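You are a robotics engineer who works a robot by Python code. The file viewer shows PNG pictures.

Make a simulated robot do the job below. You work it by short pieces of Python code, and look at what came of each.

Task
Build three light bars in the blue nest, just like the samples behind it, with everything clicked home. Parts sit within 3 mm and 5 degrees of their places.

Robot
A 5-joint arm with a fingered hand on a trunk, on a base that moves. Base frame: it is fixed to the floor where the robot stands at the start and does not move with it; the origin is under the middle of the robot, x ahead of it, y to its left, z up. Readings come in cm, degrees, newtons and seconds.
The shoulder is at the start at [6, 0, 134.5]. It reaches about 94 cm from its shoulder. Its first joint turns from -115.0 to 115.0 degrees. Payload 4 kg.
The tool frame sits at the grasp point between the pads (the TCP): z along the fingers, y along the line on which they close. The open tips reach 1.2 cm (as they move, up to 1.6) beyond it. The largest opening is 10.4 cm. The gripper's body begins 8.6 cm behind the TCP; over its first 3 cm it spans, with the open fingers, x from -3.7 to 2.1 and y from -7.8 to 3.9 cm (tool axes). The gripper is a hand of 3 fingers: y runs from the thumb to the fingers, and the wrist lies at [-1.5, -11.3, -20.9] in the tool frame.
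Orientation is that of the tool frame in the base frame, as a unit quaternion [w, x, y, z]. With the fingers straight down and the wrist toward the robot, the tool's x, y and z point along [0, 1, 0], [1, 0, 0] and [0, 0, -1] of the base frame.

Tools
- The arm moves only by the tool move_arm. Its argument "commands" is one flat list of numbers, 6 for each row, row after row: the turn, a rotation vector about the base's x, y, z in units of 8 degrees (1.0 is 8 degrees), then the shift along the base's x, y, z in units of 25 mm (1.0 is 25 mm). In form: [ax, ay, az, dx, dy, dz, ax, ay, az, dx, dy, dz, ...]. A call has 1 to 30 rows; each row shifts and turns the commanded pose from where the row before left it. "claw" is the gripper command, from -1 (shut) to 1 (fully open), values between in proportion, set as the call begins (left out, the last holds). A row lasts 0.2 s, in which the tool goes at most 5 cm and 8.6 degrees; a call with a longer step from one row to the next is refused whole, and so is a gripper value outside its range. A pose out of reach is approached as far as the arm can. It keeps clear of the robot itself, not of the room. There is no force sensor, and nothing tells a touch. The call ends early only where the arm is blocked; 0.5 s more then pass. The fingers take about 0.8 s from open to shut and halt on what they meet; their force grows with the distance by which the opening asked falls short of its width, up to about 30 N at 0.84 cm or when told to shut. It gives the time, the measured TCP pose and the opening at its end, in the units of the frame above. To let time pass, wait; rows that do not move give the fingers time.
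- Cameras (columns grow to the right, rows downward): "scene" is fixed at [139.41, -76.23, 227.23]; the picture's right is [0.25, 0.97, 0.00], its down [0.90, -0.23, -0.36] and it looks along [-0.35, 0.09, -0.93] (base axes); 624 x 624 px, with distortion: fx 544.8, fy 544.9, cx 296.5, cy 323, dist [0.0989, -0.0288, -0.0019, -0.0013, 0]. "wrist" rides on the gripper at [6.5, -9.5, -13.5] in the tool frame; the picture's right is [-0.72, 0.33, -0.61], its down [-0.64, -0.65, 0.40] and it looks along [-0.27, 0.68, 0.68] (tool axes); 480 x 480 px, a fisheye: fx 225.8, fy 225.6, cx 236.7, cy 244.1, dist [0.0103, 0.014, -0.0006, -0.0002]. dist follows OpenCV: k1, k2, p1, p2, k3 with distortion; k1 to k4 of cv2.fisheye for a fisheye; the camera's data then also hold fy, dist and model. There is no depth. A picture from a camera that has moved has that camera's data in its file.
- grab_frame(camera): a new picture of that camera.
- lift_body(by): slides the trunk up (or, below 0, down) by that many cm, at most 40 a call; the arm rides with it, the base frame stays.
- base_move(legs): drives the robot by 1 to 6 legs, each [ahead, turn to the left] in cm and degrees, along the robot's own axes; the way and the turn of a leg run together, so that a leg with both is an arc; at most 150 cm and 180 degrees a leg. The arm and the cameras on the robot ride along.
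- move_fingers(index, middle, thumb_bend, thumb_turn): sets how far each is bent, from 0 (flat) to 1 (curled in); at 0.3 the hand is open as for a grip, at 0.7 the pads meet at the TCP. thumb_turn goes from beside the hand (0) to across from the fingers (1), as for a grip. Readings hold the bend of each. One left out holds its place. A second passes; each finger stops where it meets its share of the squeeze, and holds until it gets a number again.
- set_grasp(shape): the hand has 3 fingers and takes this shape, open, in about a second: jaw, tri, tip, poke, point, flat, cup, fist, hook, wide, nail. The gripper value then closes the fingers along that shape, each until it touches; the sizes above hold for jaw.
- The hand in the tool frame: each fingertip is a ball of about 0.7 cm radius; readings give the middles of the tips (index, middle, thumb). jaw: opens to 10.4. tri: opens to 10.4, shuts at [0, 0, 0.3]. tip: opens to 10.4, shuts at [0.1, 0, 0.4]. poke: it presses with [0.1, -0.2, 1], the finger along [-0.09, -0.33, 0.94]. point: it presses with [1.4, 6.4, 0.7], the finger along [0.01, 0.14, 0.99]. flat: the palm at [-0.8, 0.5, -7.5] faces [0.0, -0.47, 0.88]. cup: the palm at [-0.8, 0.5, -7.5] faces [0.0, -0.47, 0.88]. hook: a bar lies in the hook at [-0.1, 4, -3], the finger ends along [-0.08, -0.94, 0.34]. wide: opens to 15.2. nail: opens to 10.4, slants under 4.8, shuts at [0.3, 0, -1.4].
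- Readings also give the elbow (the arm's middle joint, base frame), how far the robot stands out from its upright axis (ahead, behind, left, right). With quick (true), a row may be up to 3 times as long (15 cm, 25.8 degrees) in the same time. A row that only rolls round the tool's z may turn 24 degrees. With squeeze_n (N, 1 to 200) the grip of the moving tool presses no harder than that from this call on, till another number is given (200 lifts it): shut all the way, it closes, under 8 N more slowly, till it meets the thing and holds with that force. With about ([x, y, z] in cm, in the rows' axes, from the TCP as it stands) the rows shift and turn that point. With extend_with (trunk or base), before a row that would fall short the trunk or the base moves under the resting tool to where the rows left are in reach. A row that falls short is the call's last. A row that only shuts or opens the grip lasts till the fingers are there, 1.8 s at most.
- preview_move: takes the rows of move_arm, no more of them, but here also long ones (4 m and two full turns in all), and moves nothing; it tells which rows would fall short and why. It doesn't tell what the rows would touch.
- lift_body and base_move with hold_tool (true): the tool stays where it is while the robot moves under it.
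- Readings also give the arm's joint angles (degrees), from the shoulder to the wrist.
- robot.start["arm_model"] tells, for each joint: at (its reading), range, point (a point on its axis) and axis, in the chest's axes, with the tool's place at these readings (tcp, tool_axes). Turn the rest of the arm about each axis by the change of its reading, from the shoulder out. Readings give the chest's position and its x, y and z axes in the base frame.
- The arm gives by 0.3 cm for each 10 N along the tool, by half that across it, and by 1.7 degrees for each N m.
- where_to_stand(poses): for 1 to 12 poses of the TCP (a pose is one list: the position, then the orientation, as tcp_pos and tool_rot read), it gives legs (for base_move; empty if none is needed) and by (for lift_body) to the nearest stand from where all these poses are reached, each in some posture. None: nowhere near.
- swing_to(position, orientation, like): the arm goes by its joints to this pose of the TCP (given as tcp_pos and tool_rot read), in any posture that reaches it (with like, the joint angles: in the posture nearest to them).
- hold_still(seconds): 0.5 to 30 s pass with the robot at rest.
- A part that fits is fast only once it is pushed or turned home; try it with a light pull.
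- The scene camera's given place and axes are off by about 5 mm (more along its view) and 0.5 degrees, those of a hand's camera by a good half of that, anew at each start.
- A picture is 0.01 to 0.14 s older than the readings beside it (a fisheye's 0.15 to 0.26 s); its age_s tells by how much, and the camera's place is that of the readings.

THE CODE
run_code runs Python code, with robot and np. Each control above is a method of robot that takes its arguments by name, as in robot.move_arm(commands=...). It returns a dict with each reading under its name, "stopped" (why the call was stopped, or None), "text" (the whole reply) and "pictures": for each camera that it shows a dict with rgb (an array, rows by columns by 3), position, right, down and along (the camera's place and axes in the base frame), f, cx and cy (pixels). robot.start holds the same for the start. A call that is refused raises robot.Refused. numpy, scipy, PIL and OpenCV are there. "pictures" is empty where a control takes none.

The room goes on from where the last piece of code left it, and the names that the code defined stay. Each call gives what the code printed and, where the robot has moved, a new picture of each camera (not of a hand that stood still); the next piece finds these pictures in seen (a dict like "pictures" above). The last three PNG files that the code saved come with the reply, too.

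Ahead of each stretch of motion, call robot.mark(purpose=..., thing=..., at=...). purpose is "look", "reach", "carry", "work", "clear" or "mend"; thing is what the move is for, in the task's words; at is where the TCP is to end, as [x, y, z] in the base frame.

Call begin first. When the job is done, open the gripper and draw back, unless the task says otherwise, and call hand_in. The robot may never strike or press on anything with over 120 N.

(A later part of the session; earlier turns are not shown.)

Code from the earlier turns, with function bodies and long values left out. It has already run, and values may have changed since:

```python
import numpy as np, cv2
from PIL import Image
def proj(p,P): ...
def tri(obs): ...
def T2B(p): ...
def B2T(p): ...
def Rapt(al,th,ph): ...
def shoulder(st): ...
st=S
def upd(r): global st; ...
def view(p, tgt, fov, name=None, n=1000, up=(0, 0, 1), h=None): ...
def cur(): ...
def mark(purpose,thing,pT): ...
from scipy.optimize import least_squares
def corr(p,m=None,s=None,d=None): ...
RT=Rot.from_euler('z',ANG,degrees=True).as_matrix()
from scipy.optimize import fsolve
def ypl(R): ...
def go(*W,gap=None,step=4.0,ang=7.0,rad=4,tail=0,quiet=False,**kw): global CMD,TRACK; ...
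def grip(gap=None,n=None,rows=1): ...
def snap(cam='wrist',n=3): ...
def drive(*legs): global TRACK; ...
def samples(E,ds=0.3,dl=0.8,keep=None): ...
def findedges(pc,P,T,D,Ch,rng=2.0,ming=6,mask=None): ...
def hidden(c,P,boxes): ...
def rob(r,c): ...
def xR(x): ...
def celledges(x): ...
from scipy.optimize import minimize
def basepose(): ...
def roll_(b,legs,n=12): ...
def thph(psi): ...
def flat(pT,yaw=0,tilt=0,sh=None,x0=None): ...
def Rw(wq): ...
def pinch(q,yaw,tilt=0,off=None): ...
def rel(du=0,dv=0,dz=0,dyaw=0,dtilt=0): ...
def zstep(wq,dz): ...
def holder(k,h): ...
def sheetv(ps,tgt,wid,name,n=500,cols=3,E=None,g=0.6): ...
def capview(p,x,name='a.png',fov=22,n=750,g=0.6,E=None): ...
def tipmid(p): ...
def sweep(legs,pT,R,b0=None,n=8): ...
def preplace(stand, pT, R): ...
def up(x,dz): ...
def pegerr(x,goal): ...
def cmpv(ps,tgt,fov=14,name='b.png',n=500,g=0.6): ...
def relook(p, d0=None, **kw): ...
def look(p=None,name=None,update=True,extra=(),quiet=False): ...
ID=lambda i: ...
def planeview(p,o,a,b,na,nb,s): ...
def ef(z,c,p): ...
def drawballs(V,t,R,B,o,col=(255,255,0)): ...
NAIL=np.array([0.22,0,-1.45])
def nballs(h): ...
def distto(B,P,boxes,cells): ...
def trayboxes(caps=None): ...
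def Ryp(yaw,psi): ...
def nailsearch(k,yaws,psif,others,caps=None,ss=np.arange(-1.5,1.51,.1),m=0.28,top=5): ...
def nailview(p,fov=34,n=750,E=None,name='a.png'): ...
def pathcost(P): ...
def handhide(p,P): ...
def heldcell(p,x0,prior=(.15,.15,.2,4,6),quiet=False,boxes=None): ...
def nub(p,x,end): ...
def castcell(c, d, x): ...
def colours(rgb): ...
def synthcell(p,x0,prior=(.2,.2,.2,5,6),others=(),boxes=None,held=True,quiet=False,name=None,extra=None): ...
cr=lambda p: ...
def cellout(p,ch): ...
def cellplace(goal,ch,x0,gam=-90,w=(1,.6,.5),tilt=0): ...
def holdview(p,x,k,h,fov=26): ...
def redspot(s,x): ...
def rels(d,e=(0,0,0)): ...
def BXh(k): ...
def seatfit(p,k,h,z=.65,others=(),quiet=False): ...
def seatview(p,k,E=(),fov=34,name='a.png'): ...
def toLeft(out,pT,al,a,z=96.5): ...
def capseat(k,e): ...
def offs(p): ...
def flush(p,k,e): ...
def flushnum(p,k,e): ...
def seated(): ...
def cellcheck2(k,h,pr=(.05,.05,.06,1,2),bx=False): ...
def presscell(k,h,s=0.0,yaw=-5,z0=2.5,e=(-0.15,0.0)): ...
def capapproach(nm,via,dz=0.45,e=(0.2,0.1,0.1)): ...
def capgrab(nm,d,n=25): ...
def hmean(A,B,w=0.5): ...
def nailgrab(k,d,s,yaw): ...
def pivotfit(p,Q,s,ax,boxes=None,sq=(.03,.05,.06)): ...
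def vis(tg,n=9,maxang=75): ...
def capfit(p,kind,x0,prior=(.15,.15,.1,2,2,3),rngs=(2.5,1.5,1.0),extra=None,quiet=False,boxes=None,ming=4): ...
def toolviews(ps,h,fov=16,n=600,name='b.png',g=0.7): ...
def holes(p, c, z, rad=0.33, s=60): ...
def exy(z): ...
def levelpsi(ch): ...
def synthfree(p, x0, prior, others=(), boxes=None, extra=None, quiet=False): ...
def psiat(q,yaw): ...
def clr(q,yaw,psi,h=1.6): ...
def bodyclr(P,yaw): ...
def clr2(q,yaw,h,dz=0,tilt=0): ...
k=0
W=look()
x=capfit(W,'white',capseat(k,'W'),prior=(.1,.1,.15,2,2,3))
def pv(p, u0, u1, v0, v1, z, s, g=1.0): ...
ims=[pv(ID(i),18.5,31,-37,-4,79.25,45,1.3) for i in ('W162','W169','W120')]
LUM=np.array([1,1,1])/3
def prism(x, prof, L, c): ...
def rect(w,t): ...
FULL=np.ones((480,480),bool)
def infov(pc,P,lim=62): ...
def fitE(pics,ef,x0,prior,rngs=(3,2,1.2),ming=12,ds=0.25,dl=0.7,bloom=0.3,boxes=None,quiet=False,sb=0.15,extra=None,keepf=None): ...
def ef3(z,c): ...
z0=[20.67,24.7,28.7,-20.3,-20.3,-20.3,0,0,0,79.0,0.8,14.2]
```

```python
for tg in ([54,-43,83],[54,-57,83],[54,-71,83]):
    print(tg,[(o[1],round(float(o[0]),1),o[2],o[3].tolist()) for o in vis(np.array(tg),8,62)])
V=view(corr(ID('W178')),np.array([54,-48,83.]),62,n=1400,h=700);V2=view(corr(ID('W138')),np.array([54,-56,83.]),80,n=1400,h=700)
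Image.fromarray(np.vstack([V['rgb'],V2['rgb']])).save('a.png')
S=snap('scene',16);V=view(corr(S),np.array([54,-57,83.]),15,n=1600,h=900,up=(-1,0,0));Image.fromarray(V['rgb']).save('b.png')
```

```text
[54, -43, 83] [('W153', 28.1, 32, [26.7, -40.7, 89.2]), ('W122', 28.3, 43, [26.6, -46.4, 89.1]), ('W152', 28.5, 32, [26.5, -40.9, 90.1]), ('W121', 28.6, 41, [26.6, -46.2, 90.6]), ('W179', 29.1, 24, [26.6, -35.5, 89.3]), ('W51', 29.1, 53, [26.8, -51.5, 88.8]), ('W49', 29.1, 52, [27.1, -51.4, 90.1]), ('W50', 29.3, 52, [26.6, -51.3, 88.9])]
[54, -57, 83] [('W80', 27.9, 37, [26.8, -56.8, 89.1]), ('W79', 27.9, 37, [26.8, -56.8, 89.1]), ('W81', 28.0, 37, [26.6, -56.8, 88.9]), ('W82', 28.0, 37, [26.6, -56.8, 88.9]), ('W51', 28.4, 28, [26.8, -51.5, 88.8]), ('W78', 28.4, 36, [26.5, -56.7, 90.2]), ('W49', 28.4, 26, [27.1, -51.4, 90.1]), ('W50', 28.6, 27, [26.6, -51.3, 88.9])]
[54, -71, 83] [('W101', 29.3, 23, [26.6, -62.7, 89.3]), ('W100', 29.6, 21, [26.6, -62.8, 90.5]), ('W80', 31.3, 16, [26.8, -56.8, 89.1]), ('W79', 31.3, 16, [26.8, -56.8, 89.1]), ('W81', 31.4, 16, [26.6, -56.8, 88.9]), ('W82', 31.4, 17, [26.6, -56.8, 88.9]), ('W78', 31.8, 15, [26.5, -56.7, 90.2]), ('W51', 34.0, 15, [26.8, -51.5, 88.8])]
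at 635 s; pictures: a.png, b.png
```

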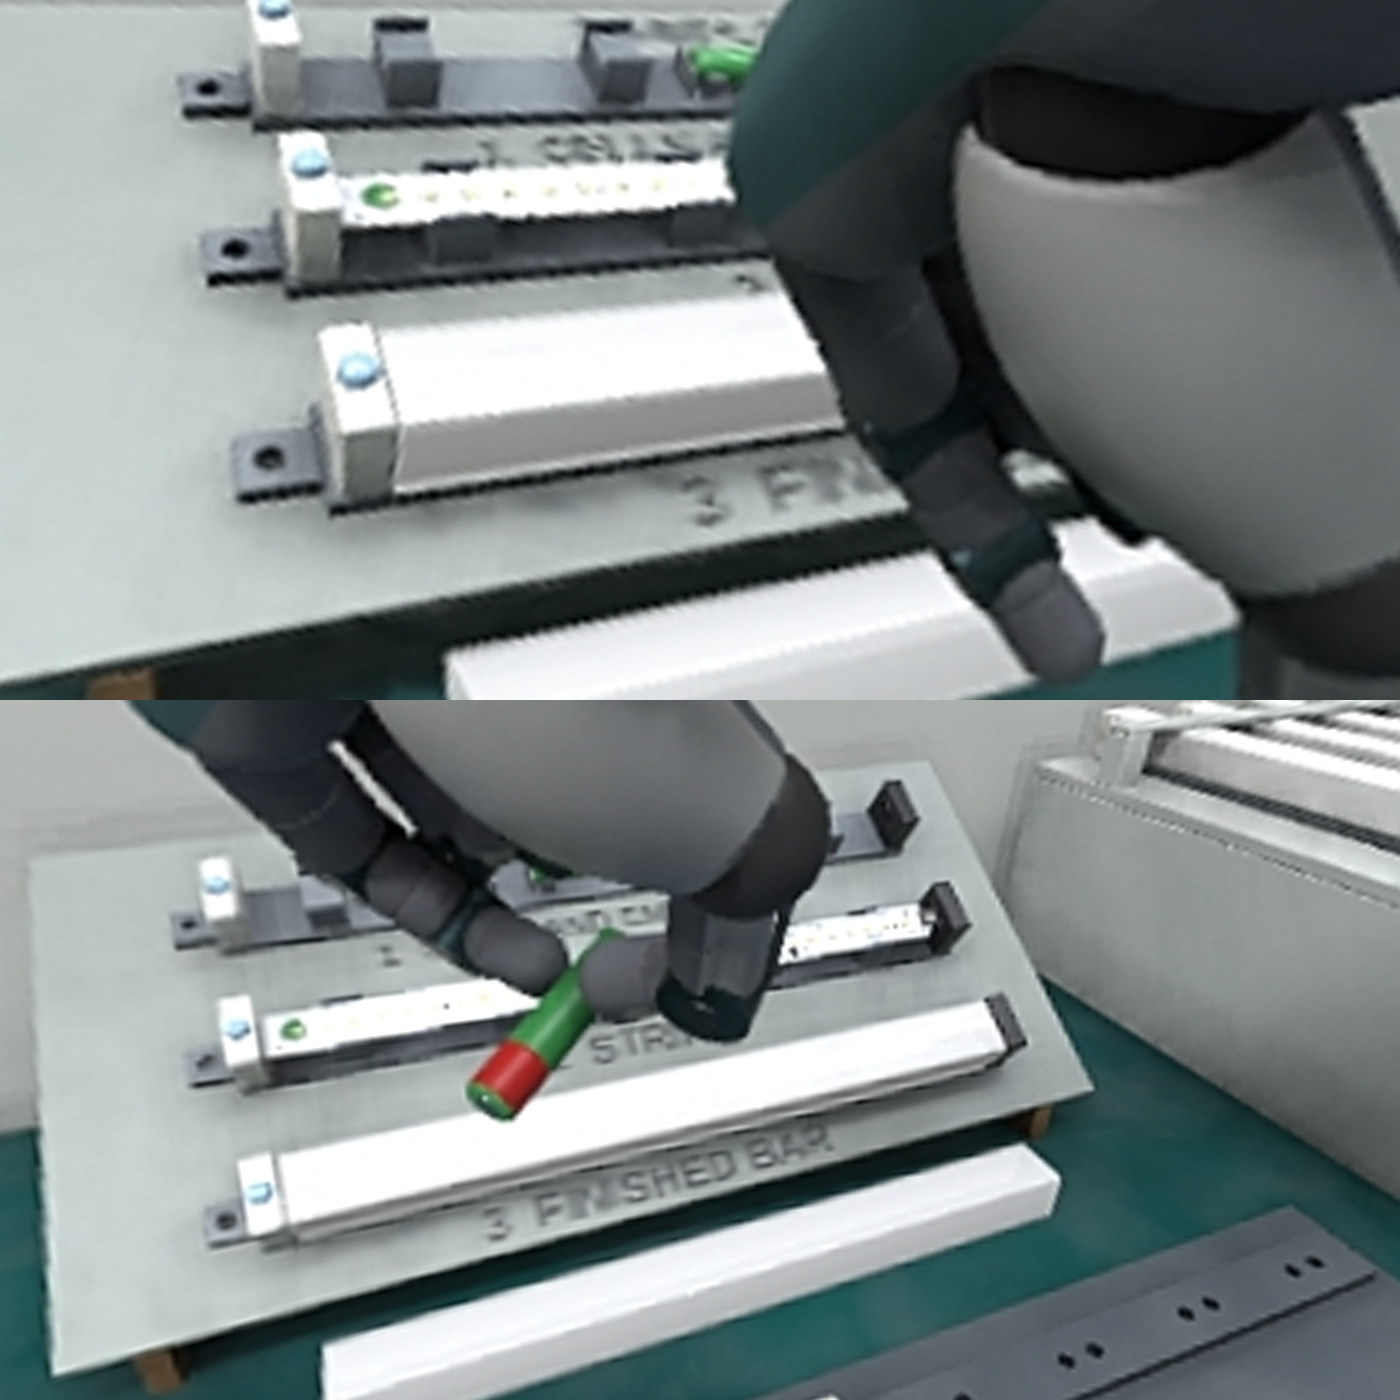

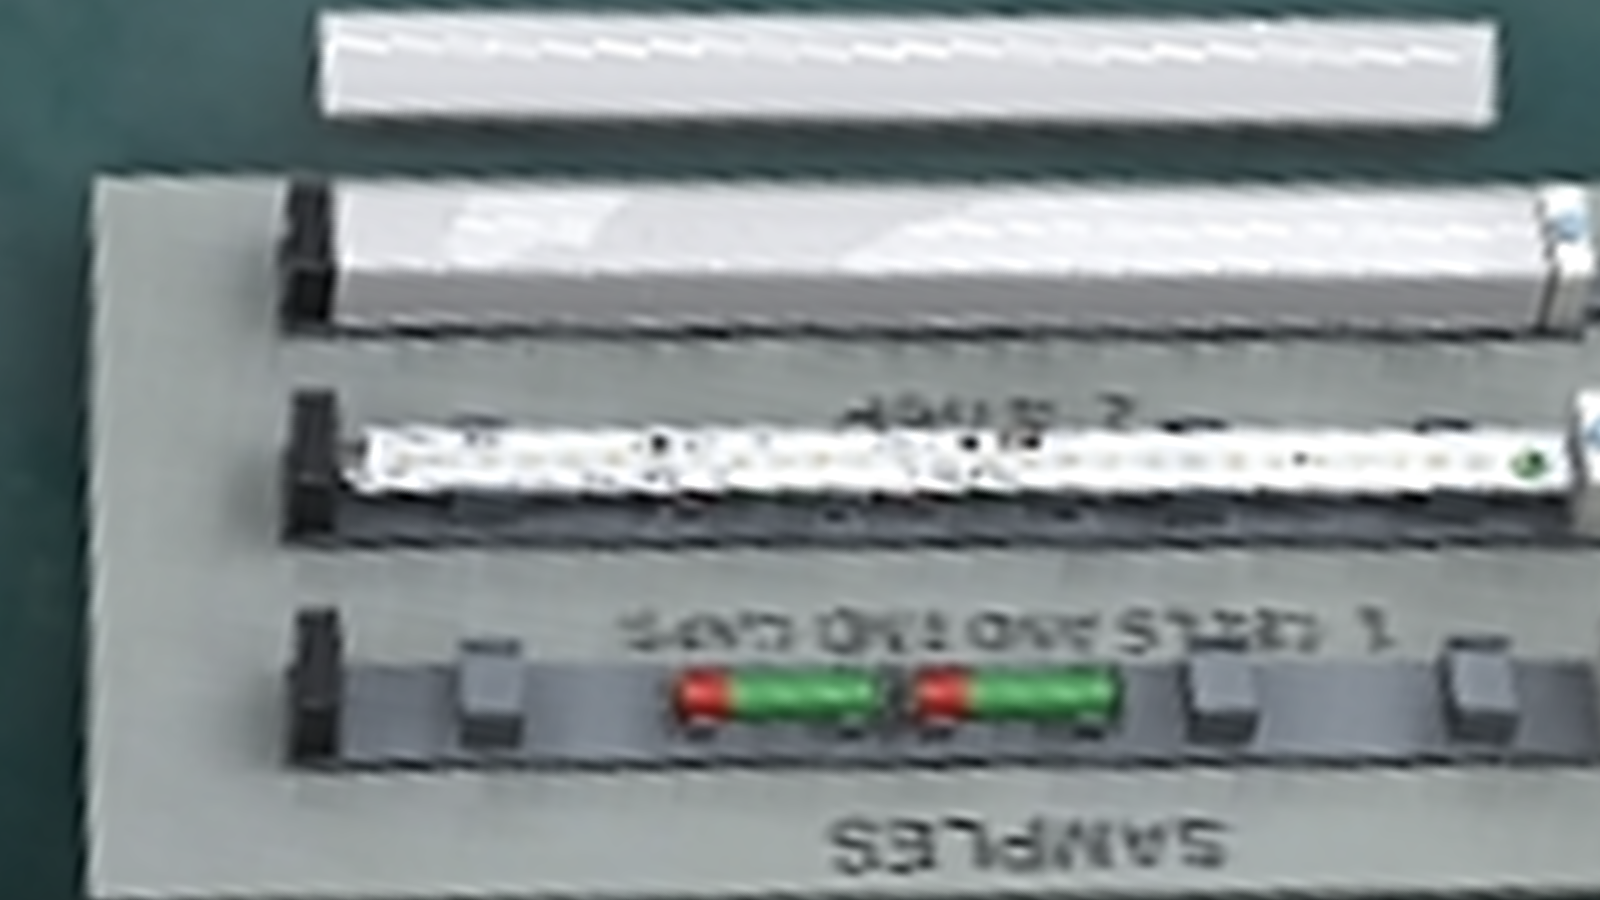

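```python
def T3(obs):
    X,r=tri([(V,uv) for V,uv in obs]);return B2T(X),r
sheetv([ID('W179'),ID('W178'),ID('W135'),ID('W164'),ID('W120'),ID('W19')],np.array([28.7,-34,79.3]),4,'a.png',n=500,g=1.3)
VS={}
ims=[]
for i,tg in (('W153',[54.5,-43.5,84]),('W122',[54.5,-43.5,84]),('W179',[54.5,-43.5,84]),('W101',[54.5,-71.5,84]),('W80',[54.5,-71.5,84]),('W138',[54.5,-71.5,84])):
    V=view(corr(ID(i)),np.array(tg),17,n=600);VS[i]=V;ims.append(V['rgb'])
Image.fromarray(np.vstack([np.hstack(ims[:3]),np.hstack(ims[3:])])).save('b.png')
```

```text
at 635 s; pictures: a.png, b.png
```

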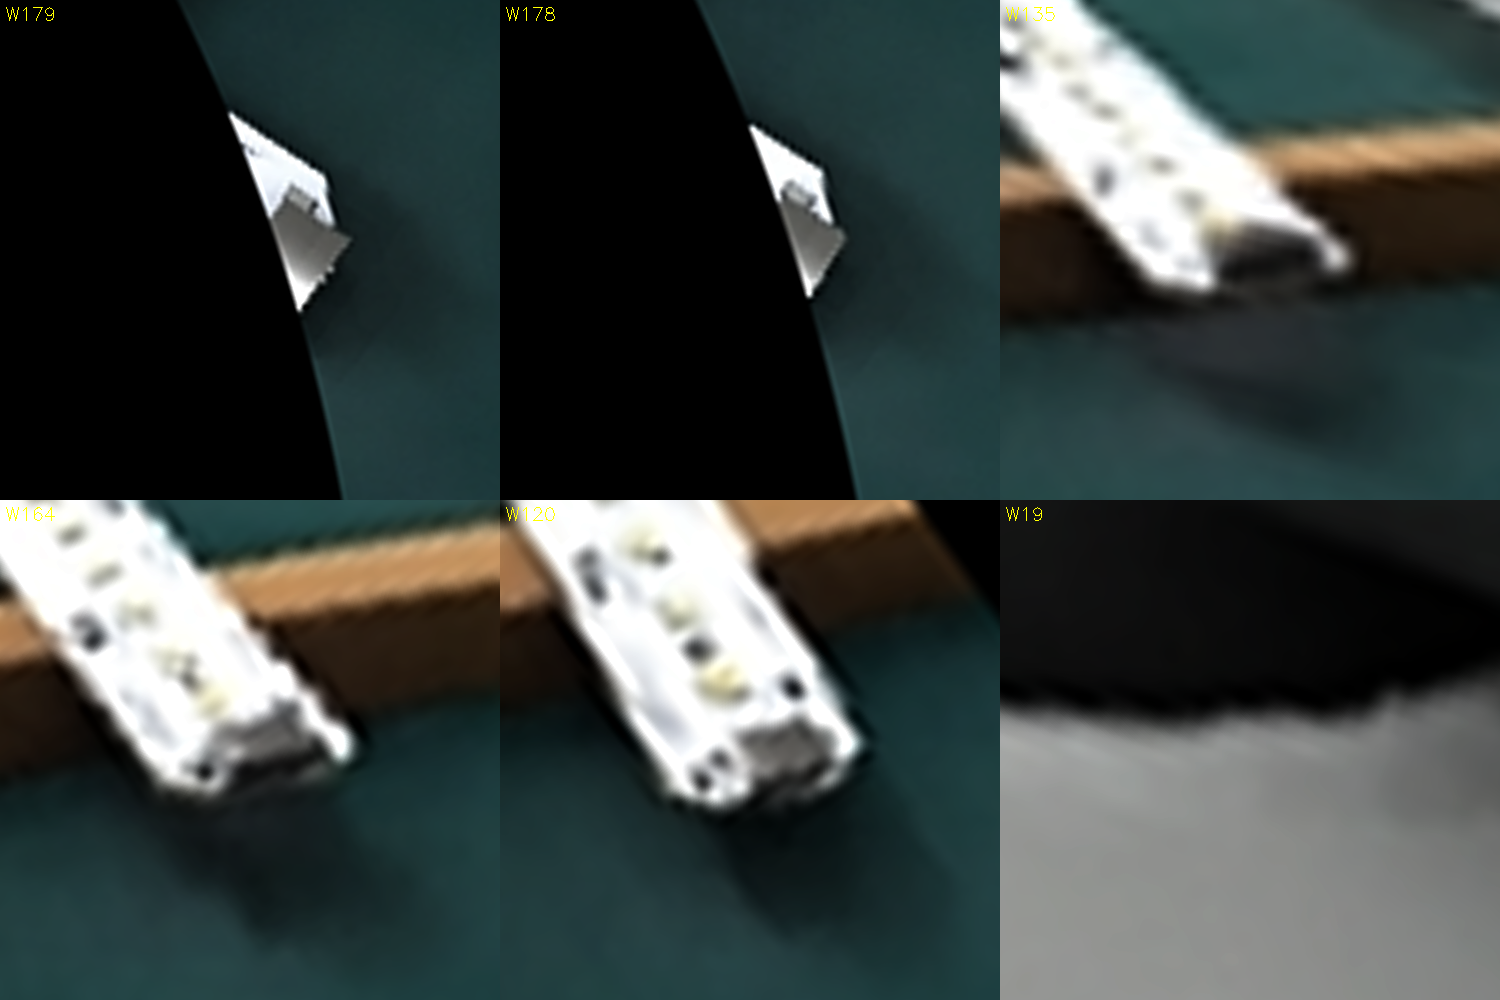

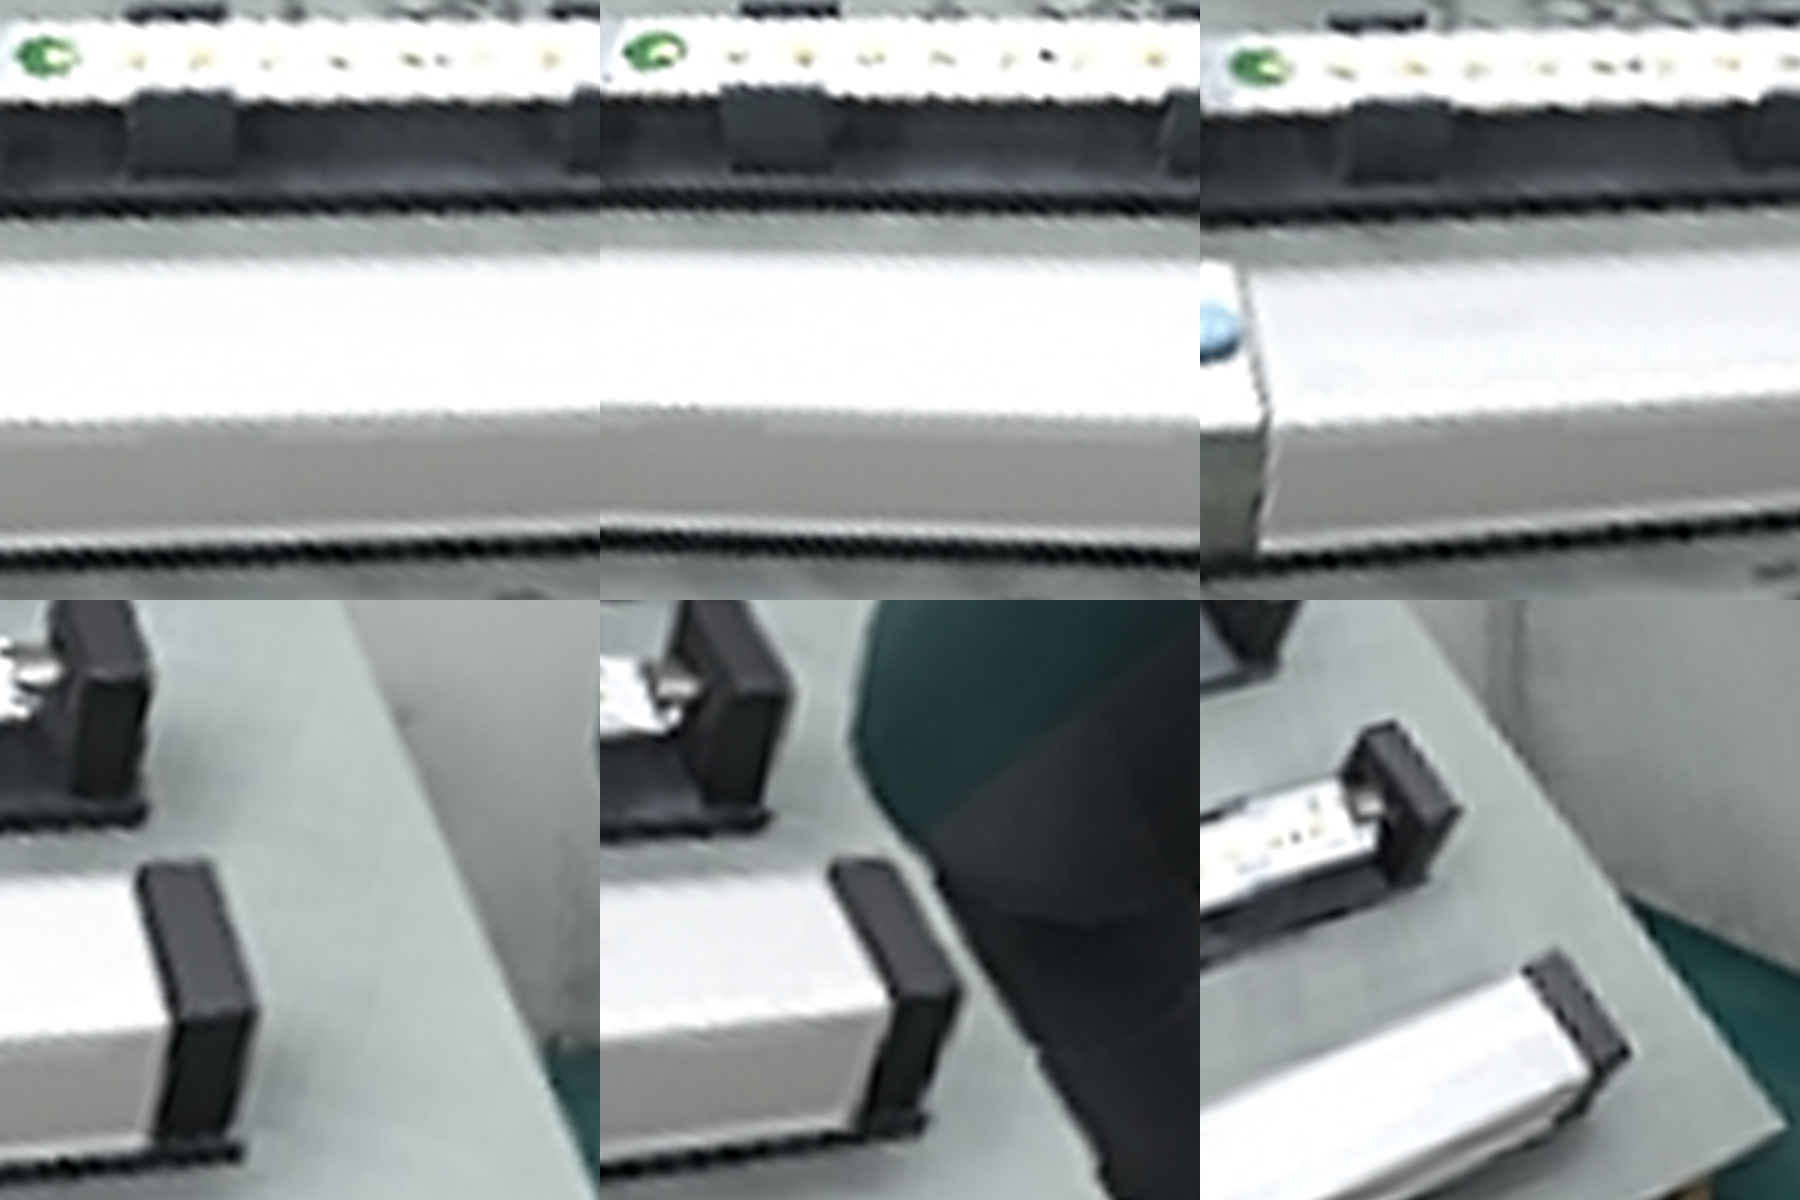

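```python
STR={0:np.array([20.69,-20.21,79.2,0,0,0.]),1:np.array([24.72,-20.21,79.2,0,0,0.04]),2:np.array([28.75,-20.18,79.2,0,0,0.04])}
def legsto(stand,n=2,b0=None,tries=12,verbose=True):
    b0=basepose() if b0 is None else b0;stand=np.array(stand,float);rs=np.random.RandomState(1);best=None
    def f(z):
        L=z.reshape(-1,2);P=roll_(b0,L);e=P[-1]-stand
        return 30*(e[:2]@e[:2])+15*e[2]**2+pathcost(P)*3+np.sqrt(L[:,0]**2+1).sum()*0.5+np.sqrt(L[:,1]**2+1).sum()*0.25
    d=np.linalg.norm(stand[:2]-b0[:2])
    for i in range(tries):
        z=np.c_[rs.uniform(-1,1,n)*d,rs.uniform(-30,30,n)+(stand[2]-b0[2])/n].ravel();s=minimize(f,z,method='BFGS',options=dict(maxiter=200))
        if best is None or s.fun<best.fun: best=s
    L=best.x.reshape(-1,2);P=roll_(b0,L)
    if verbose: print('legs',L.round(1).tolist(),'end',P[-1],'pen %.2f'%pathcost(P))
    return L
c=holder(1,'A');print(basepose(),c)
stand=[-35,c[1]-1.5+6,-90]
L=legsto(stand)
Rn=Rapt(0,*thph(0));q,Rp=preplace(np.array(stand),np.r_[c[:2],88],Rn);print(q,sweep(L,q,Rp)[:,2:].min(0))
S_=sweep(L,B2T(cur()[0]),RT.T@cur()[1]);print(S_[:,2:].min(0),S_[-1,:2])
```

```text
[-22.07 -83.75 -29.63] [ 12.59 -59.82  79.43]
legs [[-3.7, -18.2], [-28.6, -42.1]] end [-35.   -55.33 -89.99] pen 0.00
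[  5.37 -44.61  88.  ] [26.87 28.93  3.7 ]
[28.23 29.05  2.89] [ 12.21 -61.81]
at 635 s; pictures: none, as the robot has not moved
```

```python
mark('reach','cell',c+[0,0,-0.5])
drive(*L);print(basepose(),B2T(cur()[0]))
upd(robot.set_grasp(shape='nail'))
wq=pinch(c+[0,0,2.3],0,0,off=NAIL);print(np.round(wq,2),ypl(RT@Rw(wq)))
go(zstep(wq,3),wq,gap=1.9,tail=2,rad=2,squeeze_n=30)
W=look();x=seatfit(W,1,'A',z=0.55);nailview(W,E=celledges(x));c=holder(1,'A');print(tipmid(W)-c,offs(W))
```

```text
t 638.9 tcpT [ 12.03 -61.44  87.09] al,th,ph,off [ 0.22 49.49 34.94 -0.25] gap 2.08 shT [-35.27 -60.72 118.36] head -90.63 q [-90.4, 43.5, 0.0, 133.5, 0.0, -46.6, -35.1]
[-35.2  -54.69 -90.63] [ 12.03 -61.44  87.09]
[ 12.59 -60.06  80.28  37.01   1.16] [-0.   0.  -0.7]
t 648.5 tcp [ 12.53 -60.44  80.28] yaw,tilt,lean [-0.18 -0.05 -0.73] gap 1.88 rows 9 err [-0.07 -0.38 -0.  ] rot [-0.03  0.05 -0.18]
W188 d [ 0.02  0.11 -0.06  0.08  0.    0.12] sd [0.01 0.02 0.01] holes 1 mad 0.06 bases [[6.8, -60.54, 0.04], [12.62, -60.57, 0.23], [18.4, -60.58, 0.03]]
   true tcp [ 12.56 -60.24  80.32] true-aim [-0.05 -0.17  0.03] ypl [-0.02  0.03 -0.81]
1 A off [ 0.02 -0.01  0.56] yaw -90.2  red end 0.60 green end 0.53
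[-0.02 -0.14  2.31] [-0.05 -0.17  0.03]
at 648 s; pictures: scene, wrist, a.png
```

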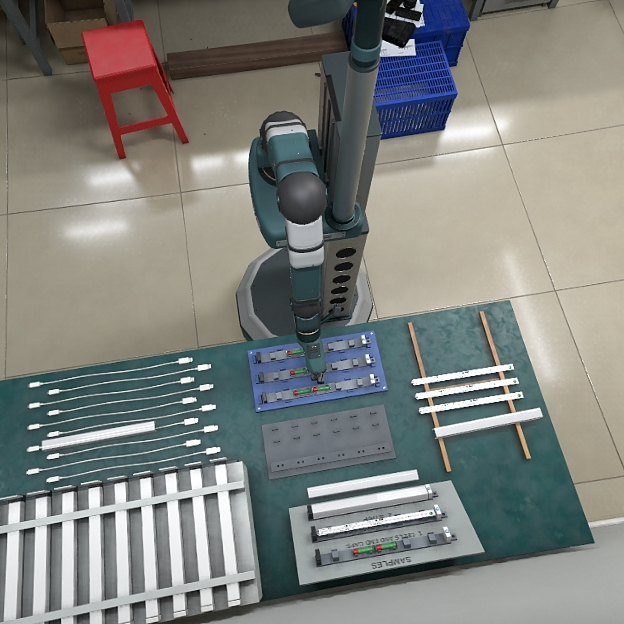

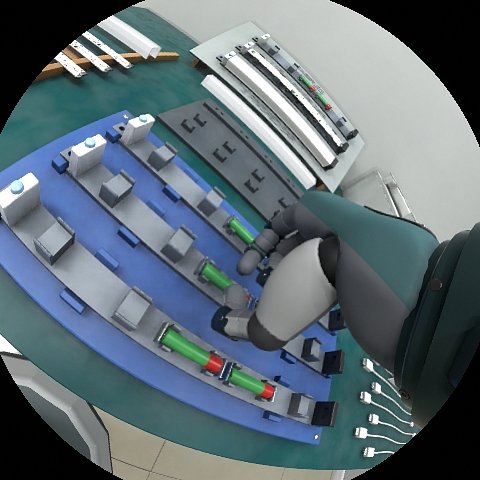

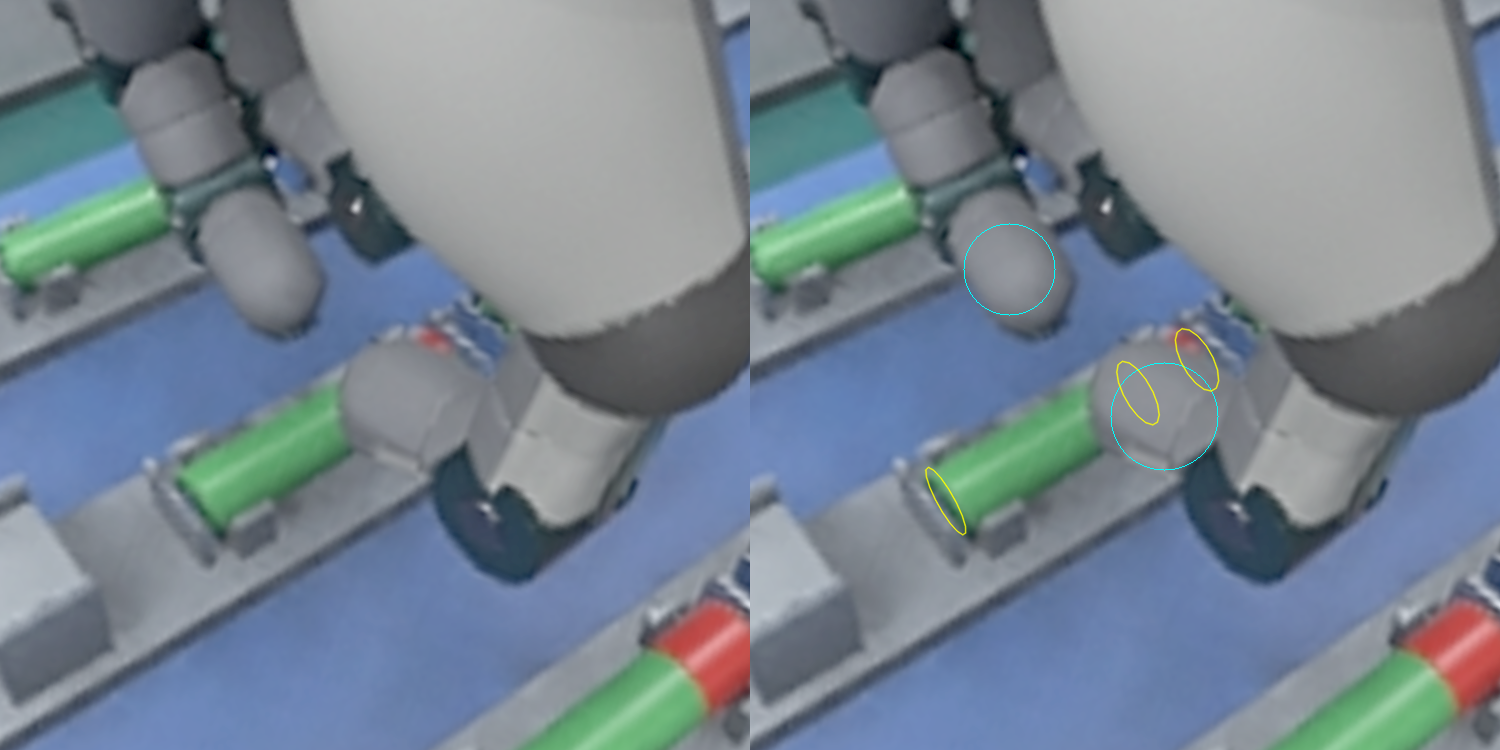

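```python
d=c+[0.1,-0.15,0.93]-tipmid(W);w1=rel(*d)
go(w1,step=0.7,tail=1,quiet=True)
grip(n=6)
Wp=look(quiet=True);print(tipmid(Wp)-c)
mark('work','cell',c+[0,0,0])
go(rel(0,0,0.5),step=0.25,tail=2)
W=look(update=False,quiet=True);print(tipmid(W)-c)
ims=[np.hstack([((view(corr(p),np.array(tg),20,n=800,h=480)['rgb']/255.)**.7*255).astype(np.uint8) for p in (Wp,W)]) for tg in (c+[0,1.5,0.3],c+[0,12.5,0.3],c+[0,-13,0.3])]
Image.fromarray(np.vstack(ims)).save('b.png')
```

```text
t 651.0 tcp [ 12.76 -60.08  78.95] [-0.02 -0.05 -0.73] gap 0.58 bend [0.75, 0.96, 0.5, 1.0] tips [[0.42, 0.81, -1.36], [-0.86, -0.27, -5.3], [0.26, -1.21, -1.6]]
[-0.03  0.05  0.95]
t 652.3 tcp [ 12.74 -60.14  79.44] yaw,tilt,lean [-0.02 -0.05 -0.73] gap 0.37 rows 6 err [ 0.02 -0.07  0.05] rot [-0.03  0.05 -0.02]
   base 1 seems moved by [ 0.02 -0.14  0.    0.    0.    0.1 ]
[-0.13  0.1   1.36]
at 652 s; pictures: scene, wrist, b.png
```

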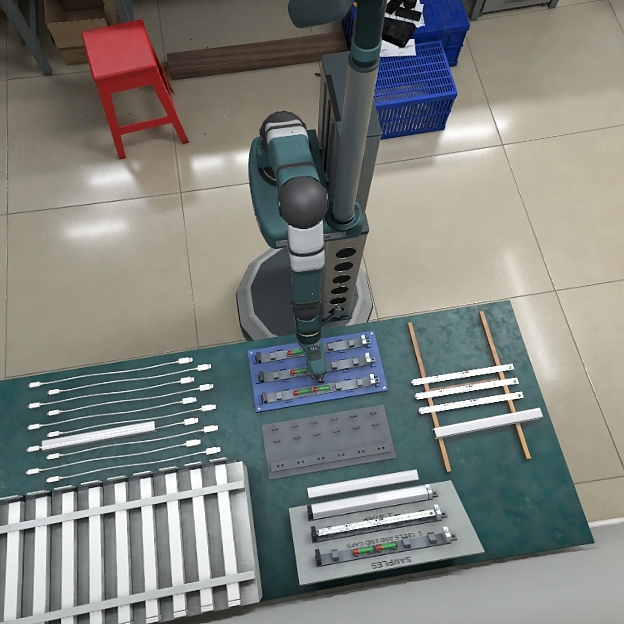

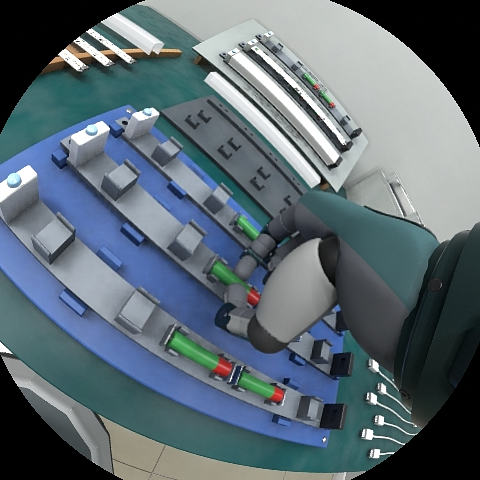

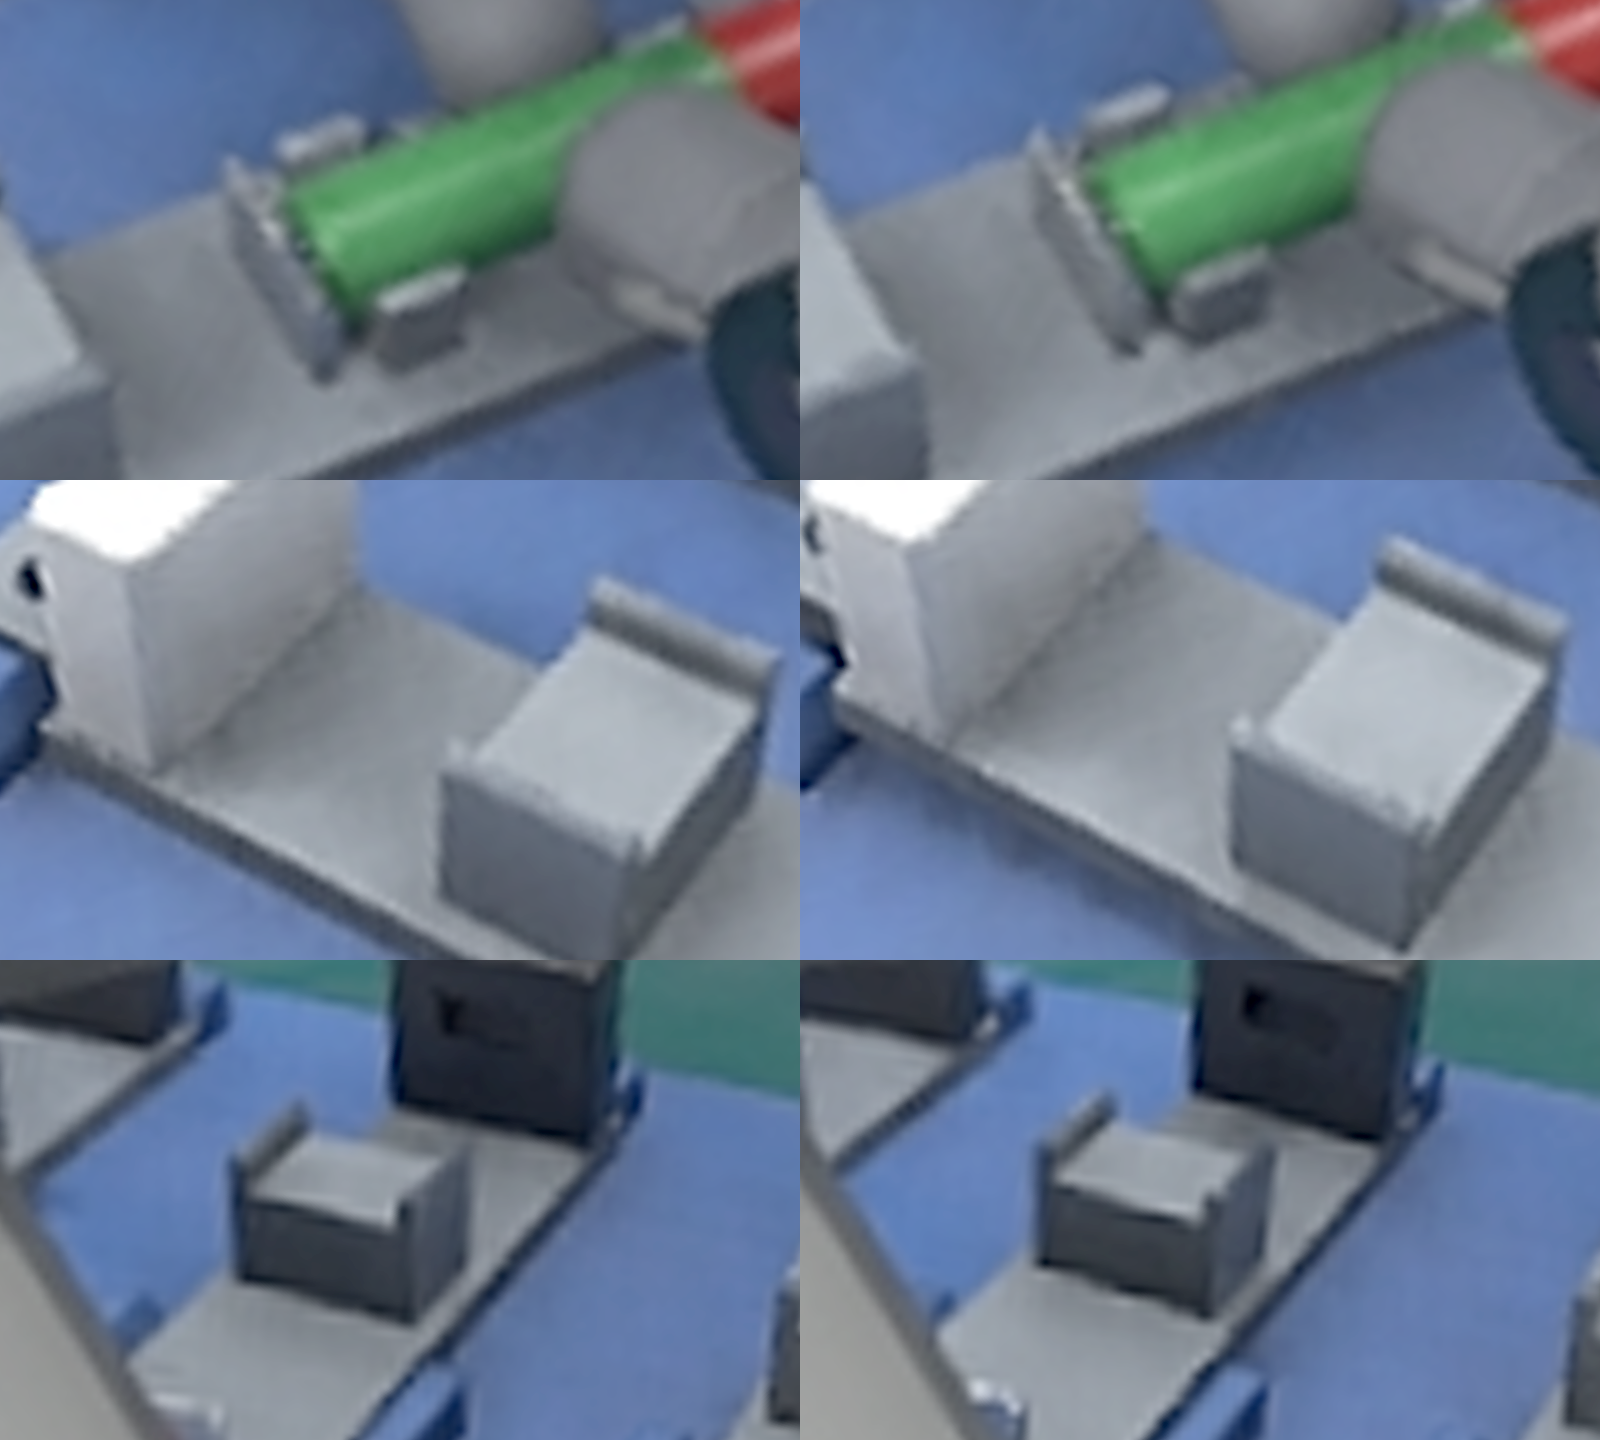

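```python
Wpost=Wp
mark('clear','cell',c+[0,0,7])
go(rel(0,0,-0.45),step=0.25,quiet=True)
go(rel(0,0,0),gap=1.7,squeeze_n=30,tail=1,quiet=True)
w1=rel(0,0,3);go(w1,flat([18,B2T(cur()[0])[1],86.5],0,0),step=2.5,rad=2,tail=1)
W=look()
ims=[pv(ID('W177'),19.3,22.1,-24,-15,79.28,170,1.6),pv(ID('W151'),19.3,22.1,-24,-15,79.28,170,1.6)]
Image.fromarray(np.vstack(ims)).save('a.png')
sheetv([ID('W19'),ID('W14'),ID('W162')],np.array([24.3,-19,79.3]),4,'b.png',n=500,g=1.5)
```

```text
t 655.8 tcp [ 18.14 -60.17  86.61] yaw,tilt,lean [ 0.06  0.04 -0.81] gap 1.78 rows 6 err [ 0.14 -0.03  0.11] rot [-0.11 -0.04  0.06]
W191 d [-0.14 -0.05 -0.25 -0.04 -0.04  0.06] sd [0.01 0.02 0.01] holes 0 mad 0.07 bases [[6.79, -60.54, 0.04], [12.6, -60.54, 0.04], [18.43, -60.56, 0.05]]
   true tcp [ 17.92 -60.09  86.52] true-aim [-0.08  0.05  0.01] ypl [ 0.08  0.02 -0.65]
at 656 s; pictures: scene, wrist, a.png, b.png
```

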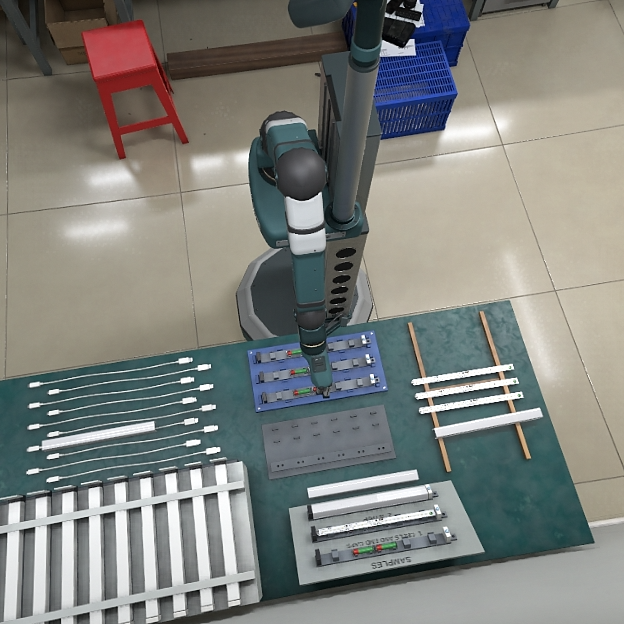

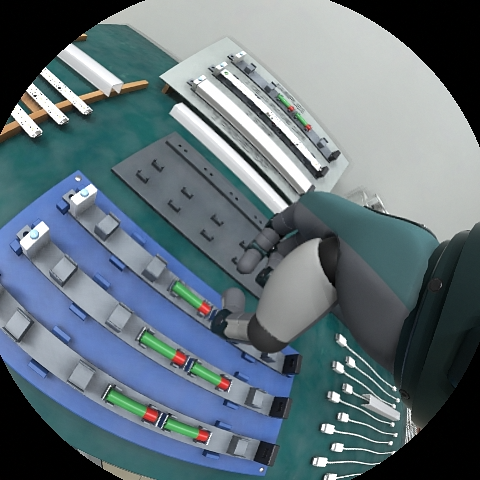

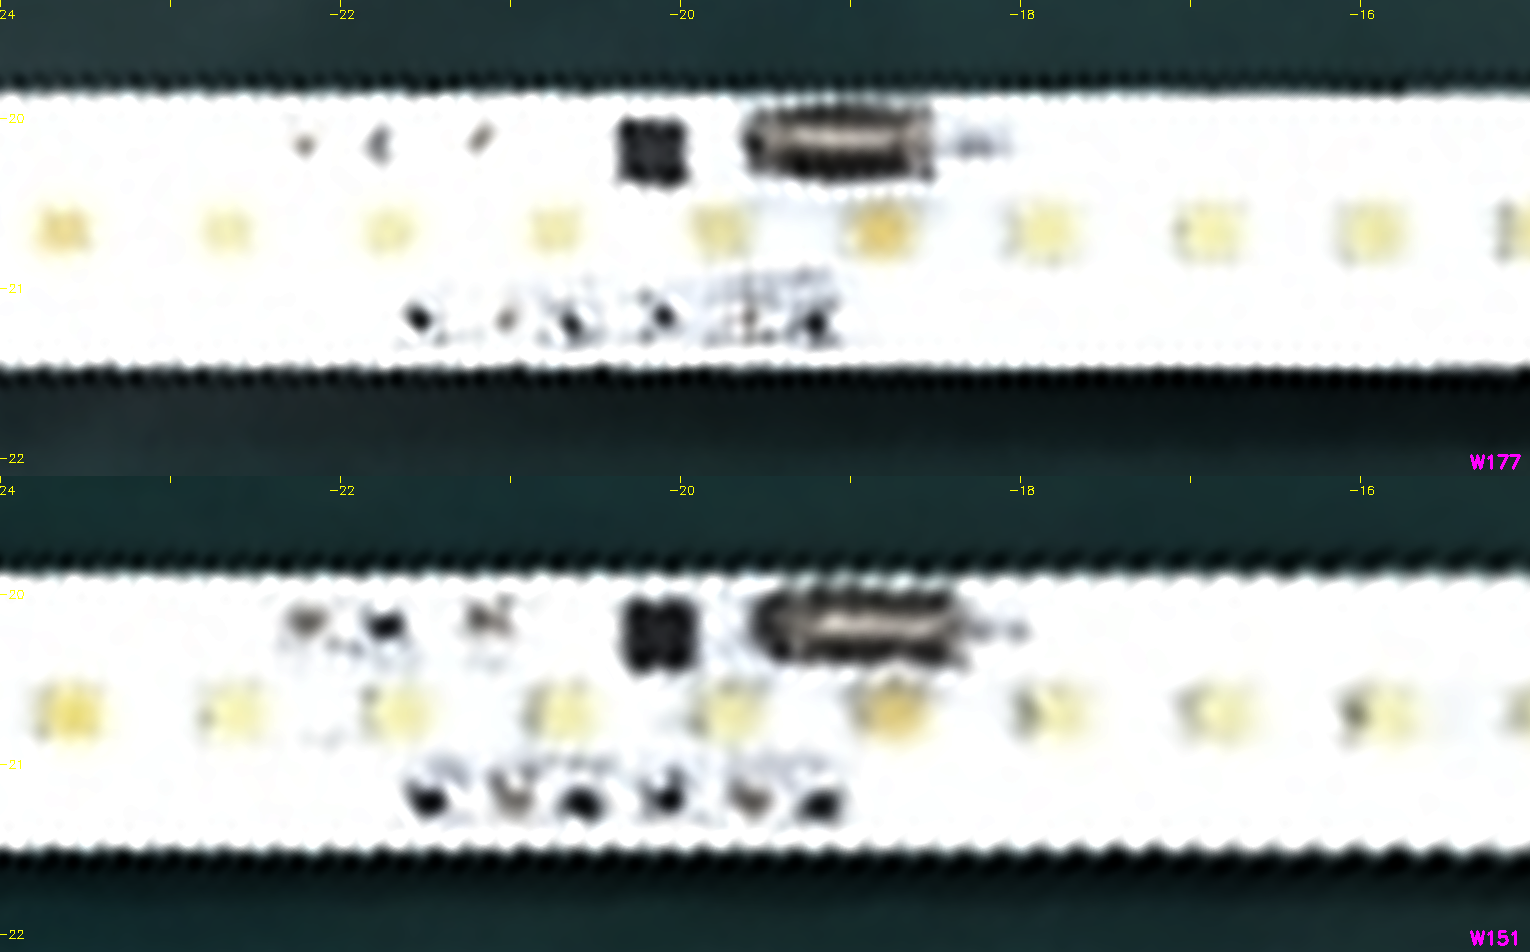

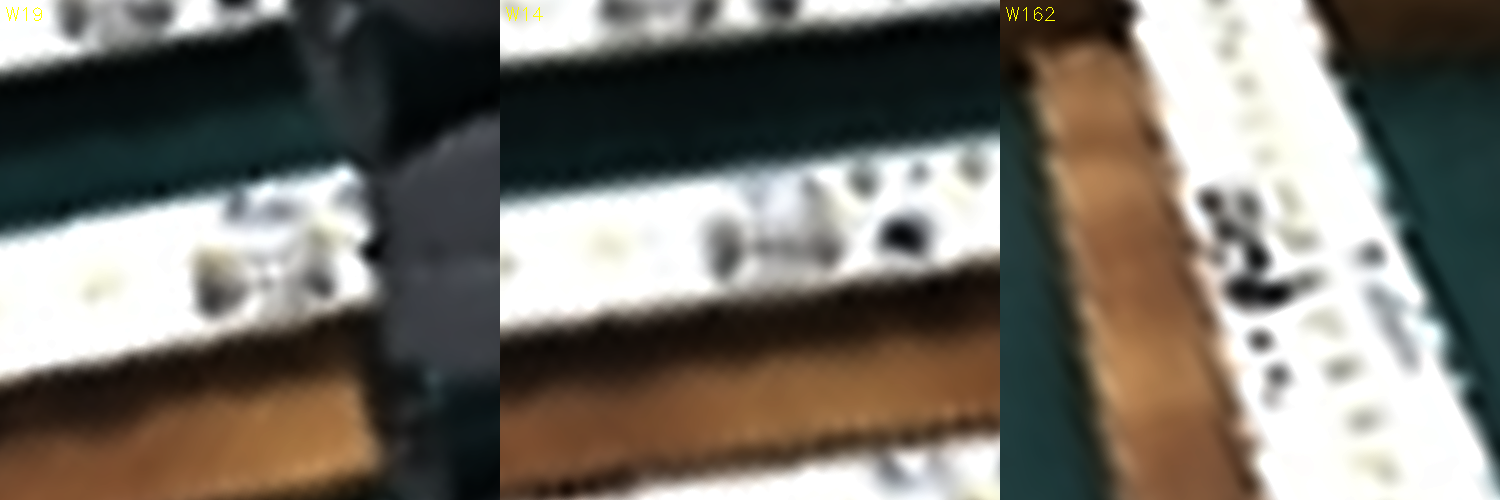

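```python
def legv(vsh,head=-90):
    b=basepose();T=head-b[2]
    f=lambda L:(lambda e:e[1]+6*np.sin(np.radians(e[2]))-vsh)(roll_(b,[[L[0],T]])[-1]+[0,B2T(shoulder(st))[1]-(b[1]+6*np.sin(np.radians(b[2]))),0])
    return [float(fsolve(f,[0.])[0]),float(T)]
j=0;SV=0.3;q=STR[j][:3]+[0,SV,0.5]
mark('reach','LED strip',q)
upd(robot.set_grasp(shape='jaw'))
lg=legv(q[1]-1.5);print(lg);drive(lg);print(basepose(),B2T(shoulder(st)))
wq=flat(q+[0,0,1.6],0,0);print(np.round(wq,2),ypl(RT@Rw(wq)))
go(zstep(wq,2.5),wq,gap=2.5,tail=2,rad=2,squeeze_n=30)
W=look(update=False);print(st['fingertips'],st['shape'])
```

```text
[-39.30588160570908, 0.6299999999999955]
t 659.6 tcpT [ 18.13 -19.53  86.6 ] al,th,ph,off [ 0.03 37.03  1.13  0.04] gap 9.64 shT [-35.25 -21.   118.45] head -89.33 q [-89.5, 45.0, 0.0, 115.7, 0.0, -17.7, -1.1]
[-35.23 -14.98 -89.33] [-35.25 -21.   118.45]
[ 20.69 -19.91  81.3   37.     0.49] [ 0.   -0.   -0.29]
t 667.4 tcp [ 20.67 -19.87  81.49] yaw,tilt,lean [ 0.06 -0.07 -0.25] gap 2.68 rows 5 err [-0.02  0.04  0.19] rot [0.05 0.07 0.06]
W192 d [-0.04 -0.03  0.01 -0.03  0.    0.1 ] sd [0.05 0.09 0.06] holes 0 mad 0.07 bases [[6.79, -60.55, 0.05], [12.61, -60.6, 0.06], [18.41, -60.6, -0.01]]
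   true tcp [ 20.64 -19.77  81.41] true-aim [-0.05  0.15  0.12] ypl [ 0.2  -0.02 -0.23]
[[0.55, 2.04, 0.48], [-1.11, 2.15, 0.33], [0.05, -2.15, 0.29]] jaw
at 667 s; pictures: scene, wrist
```

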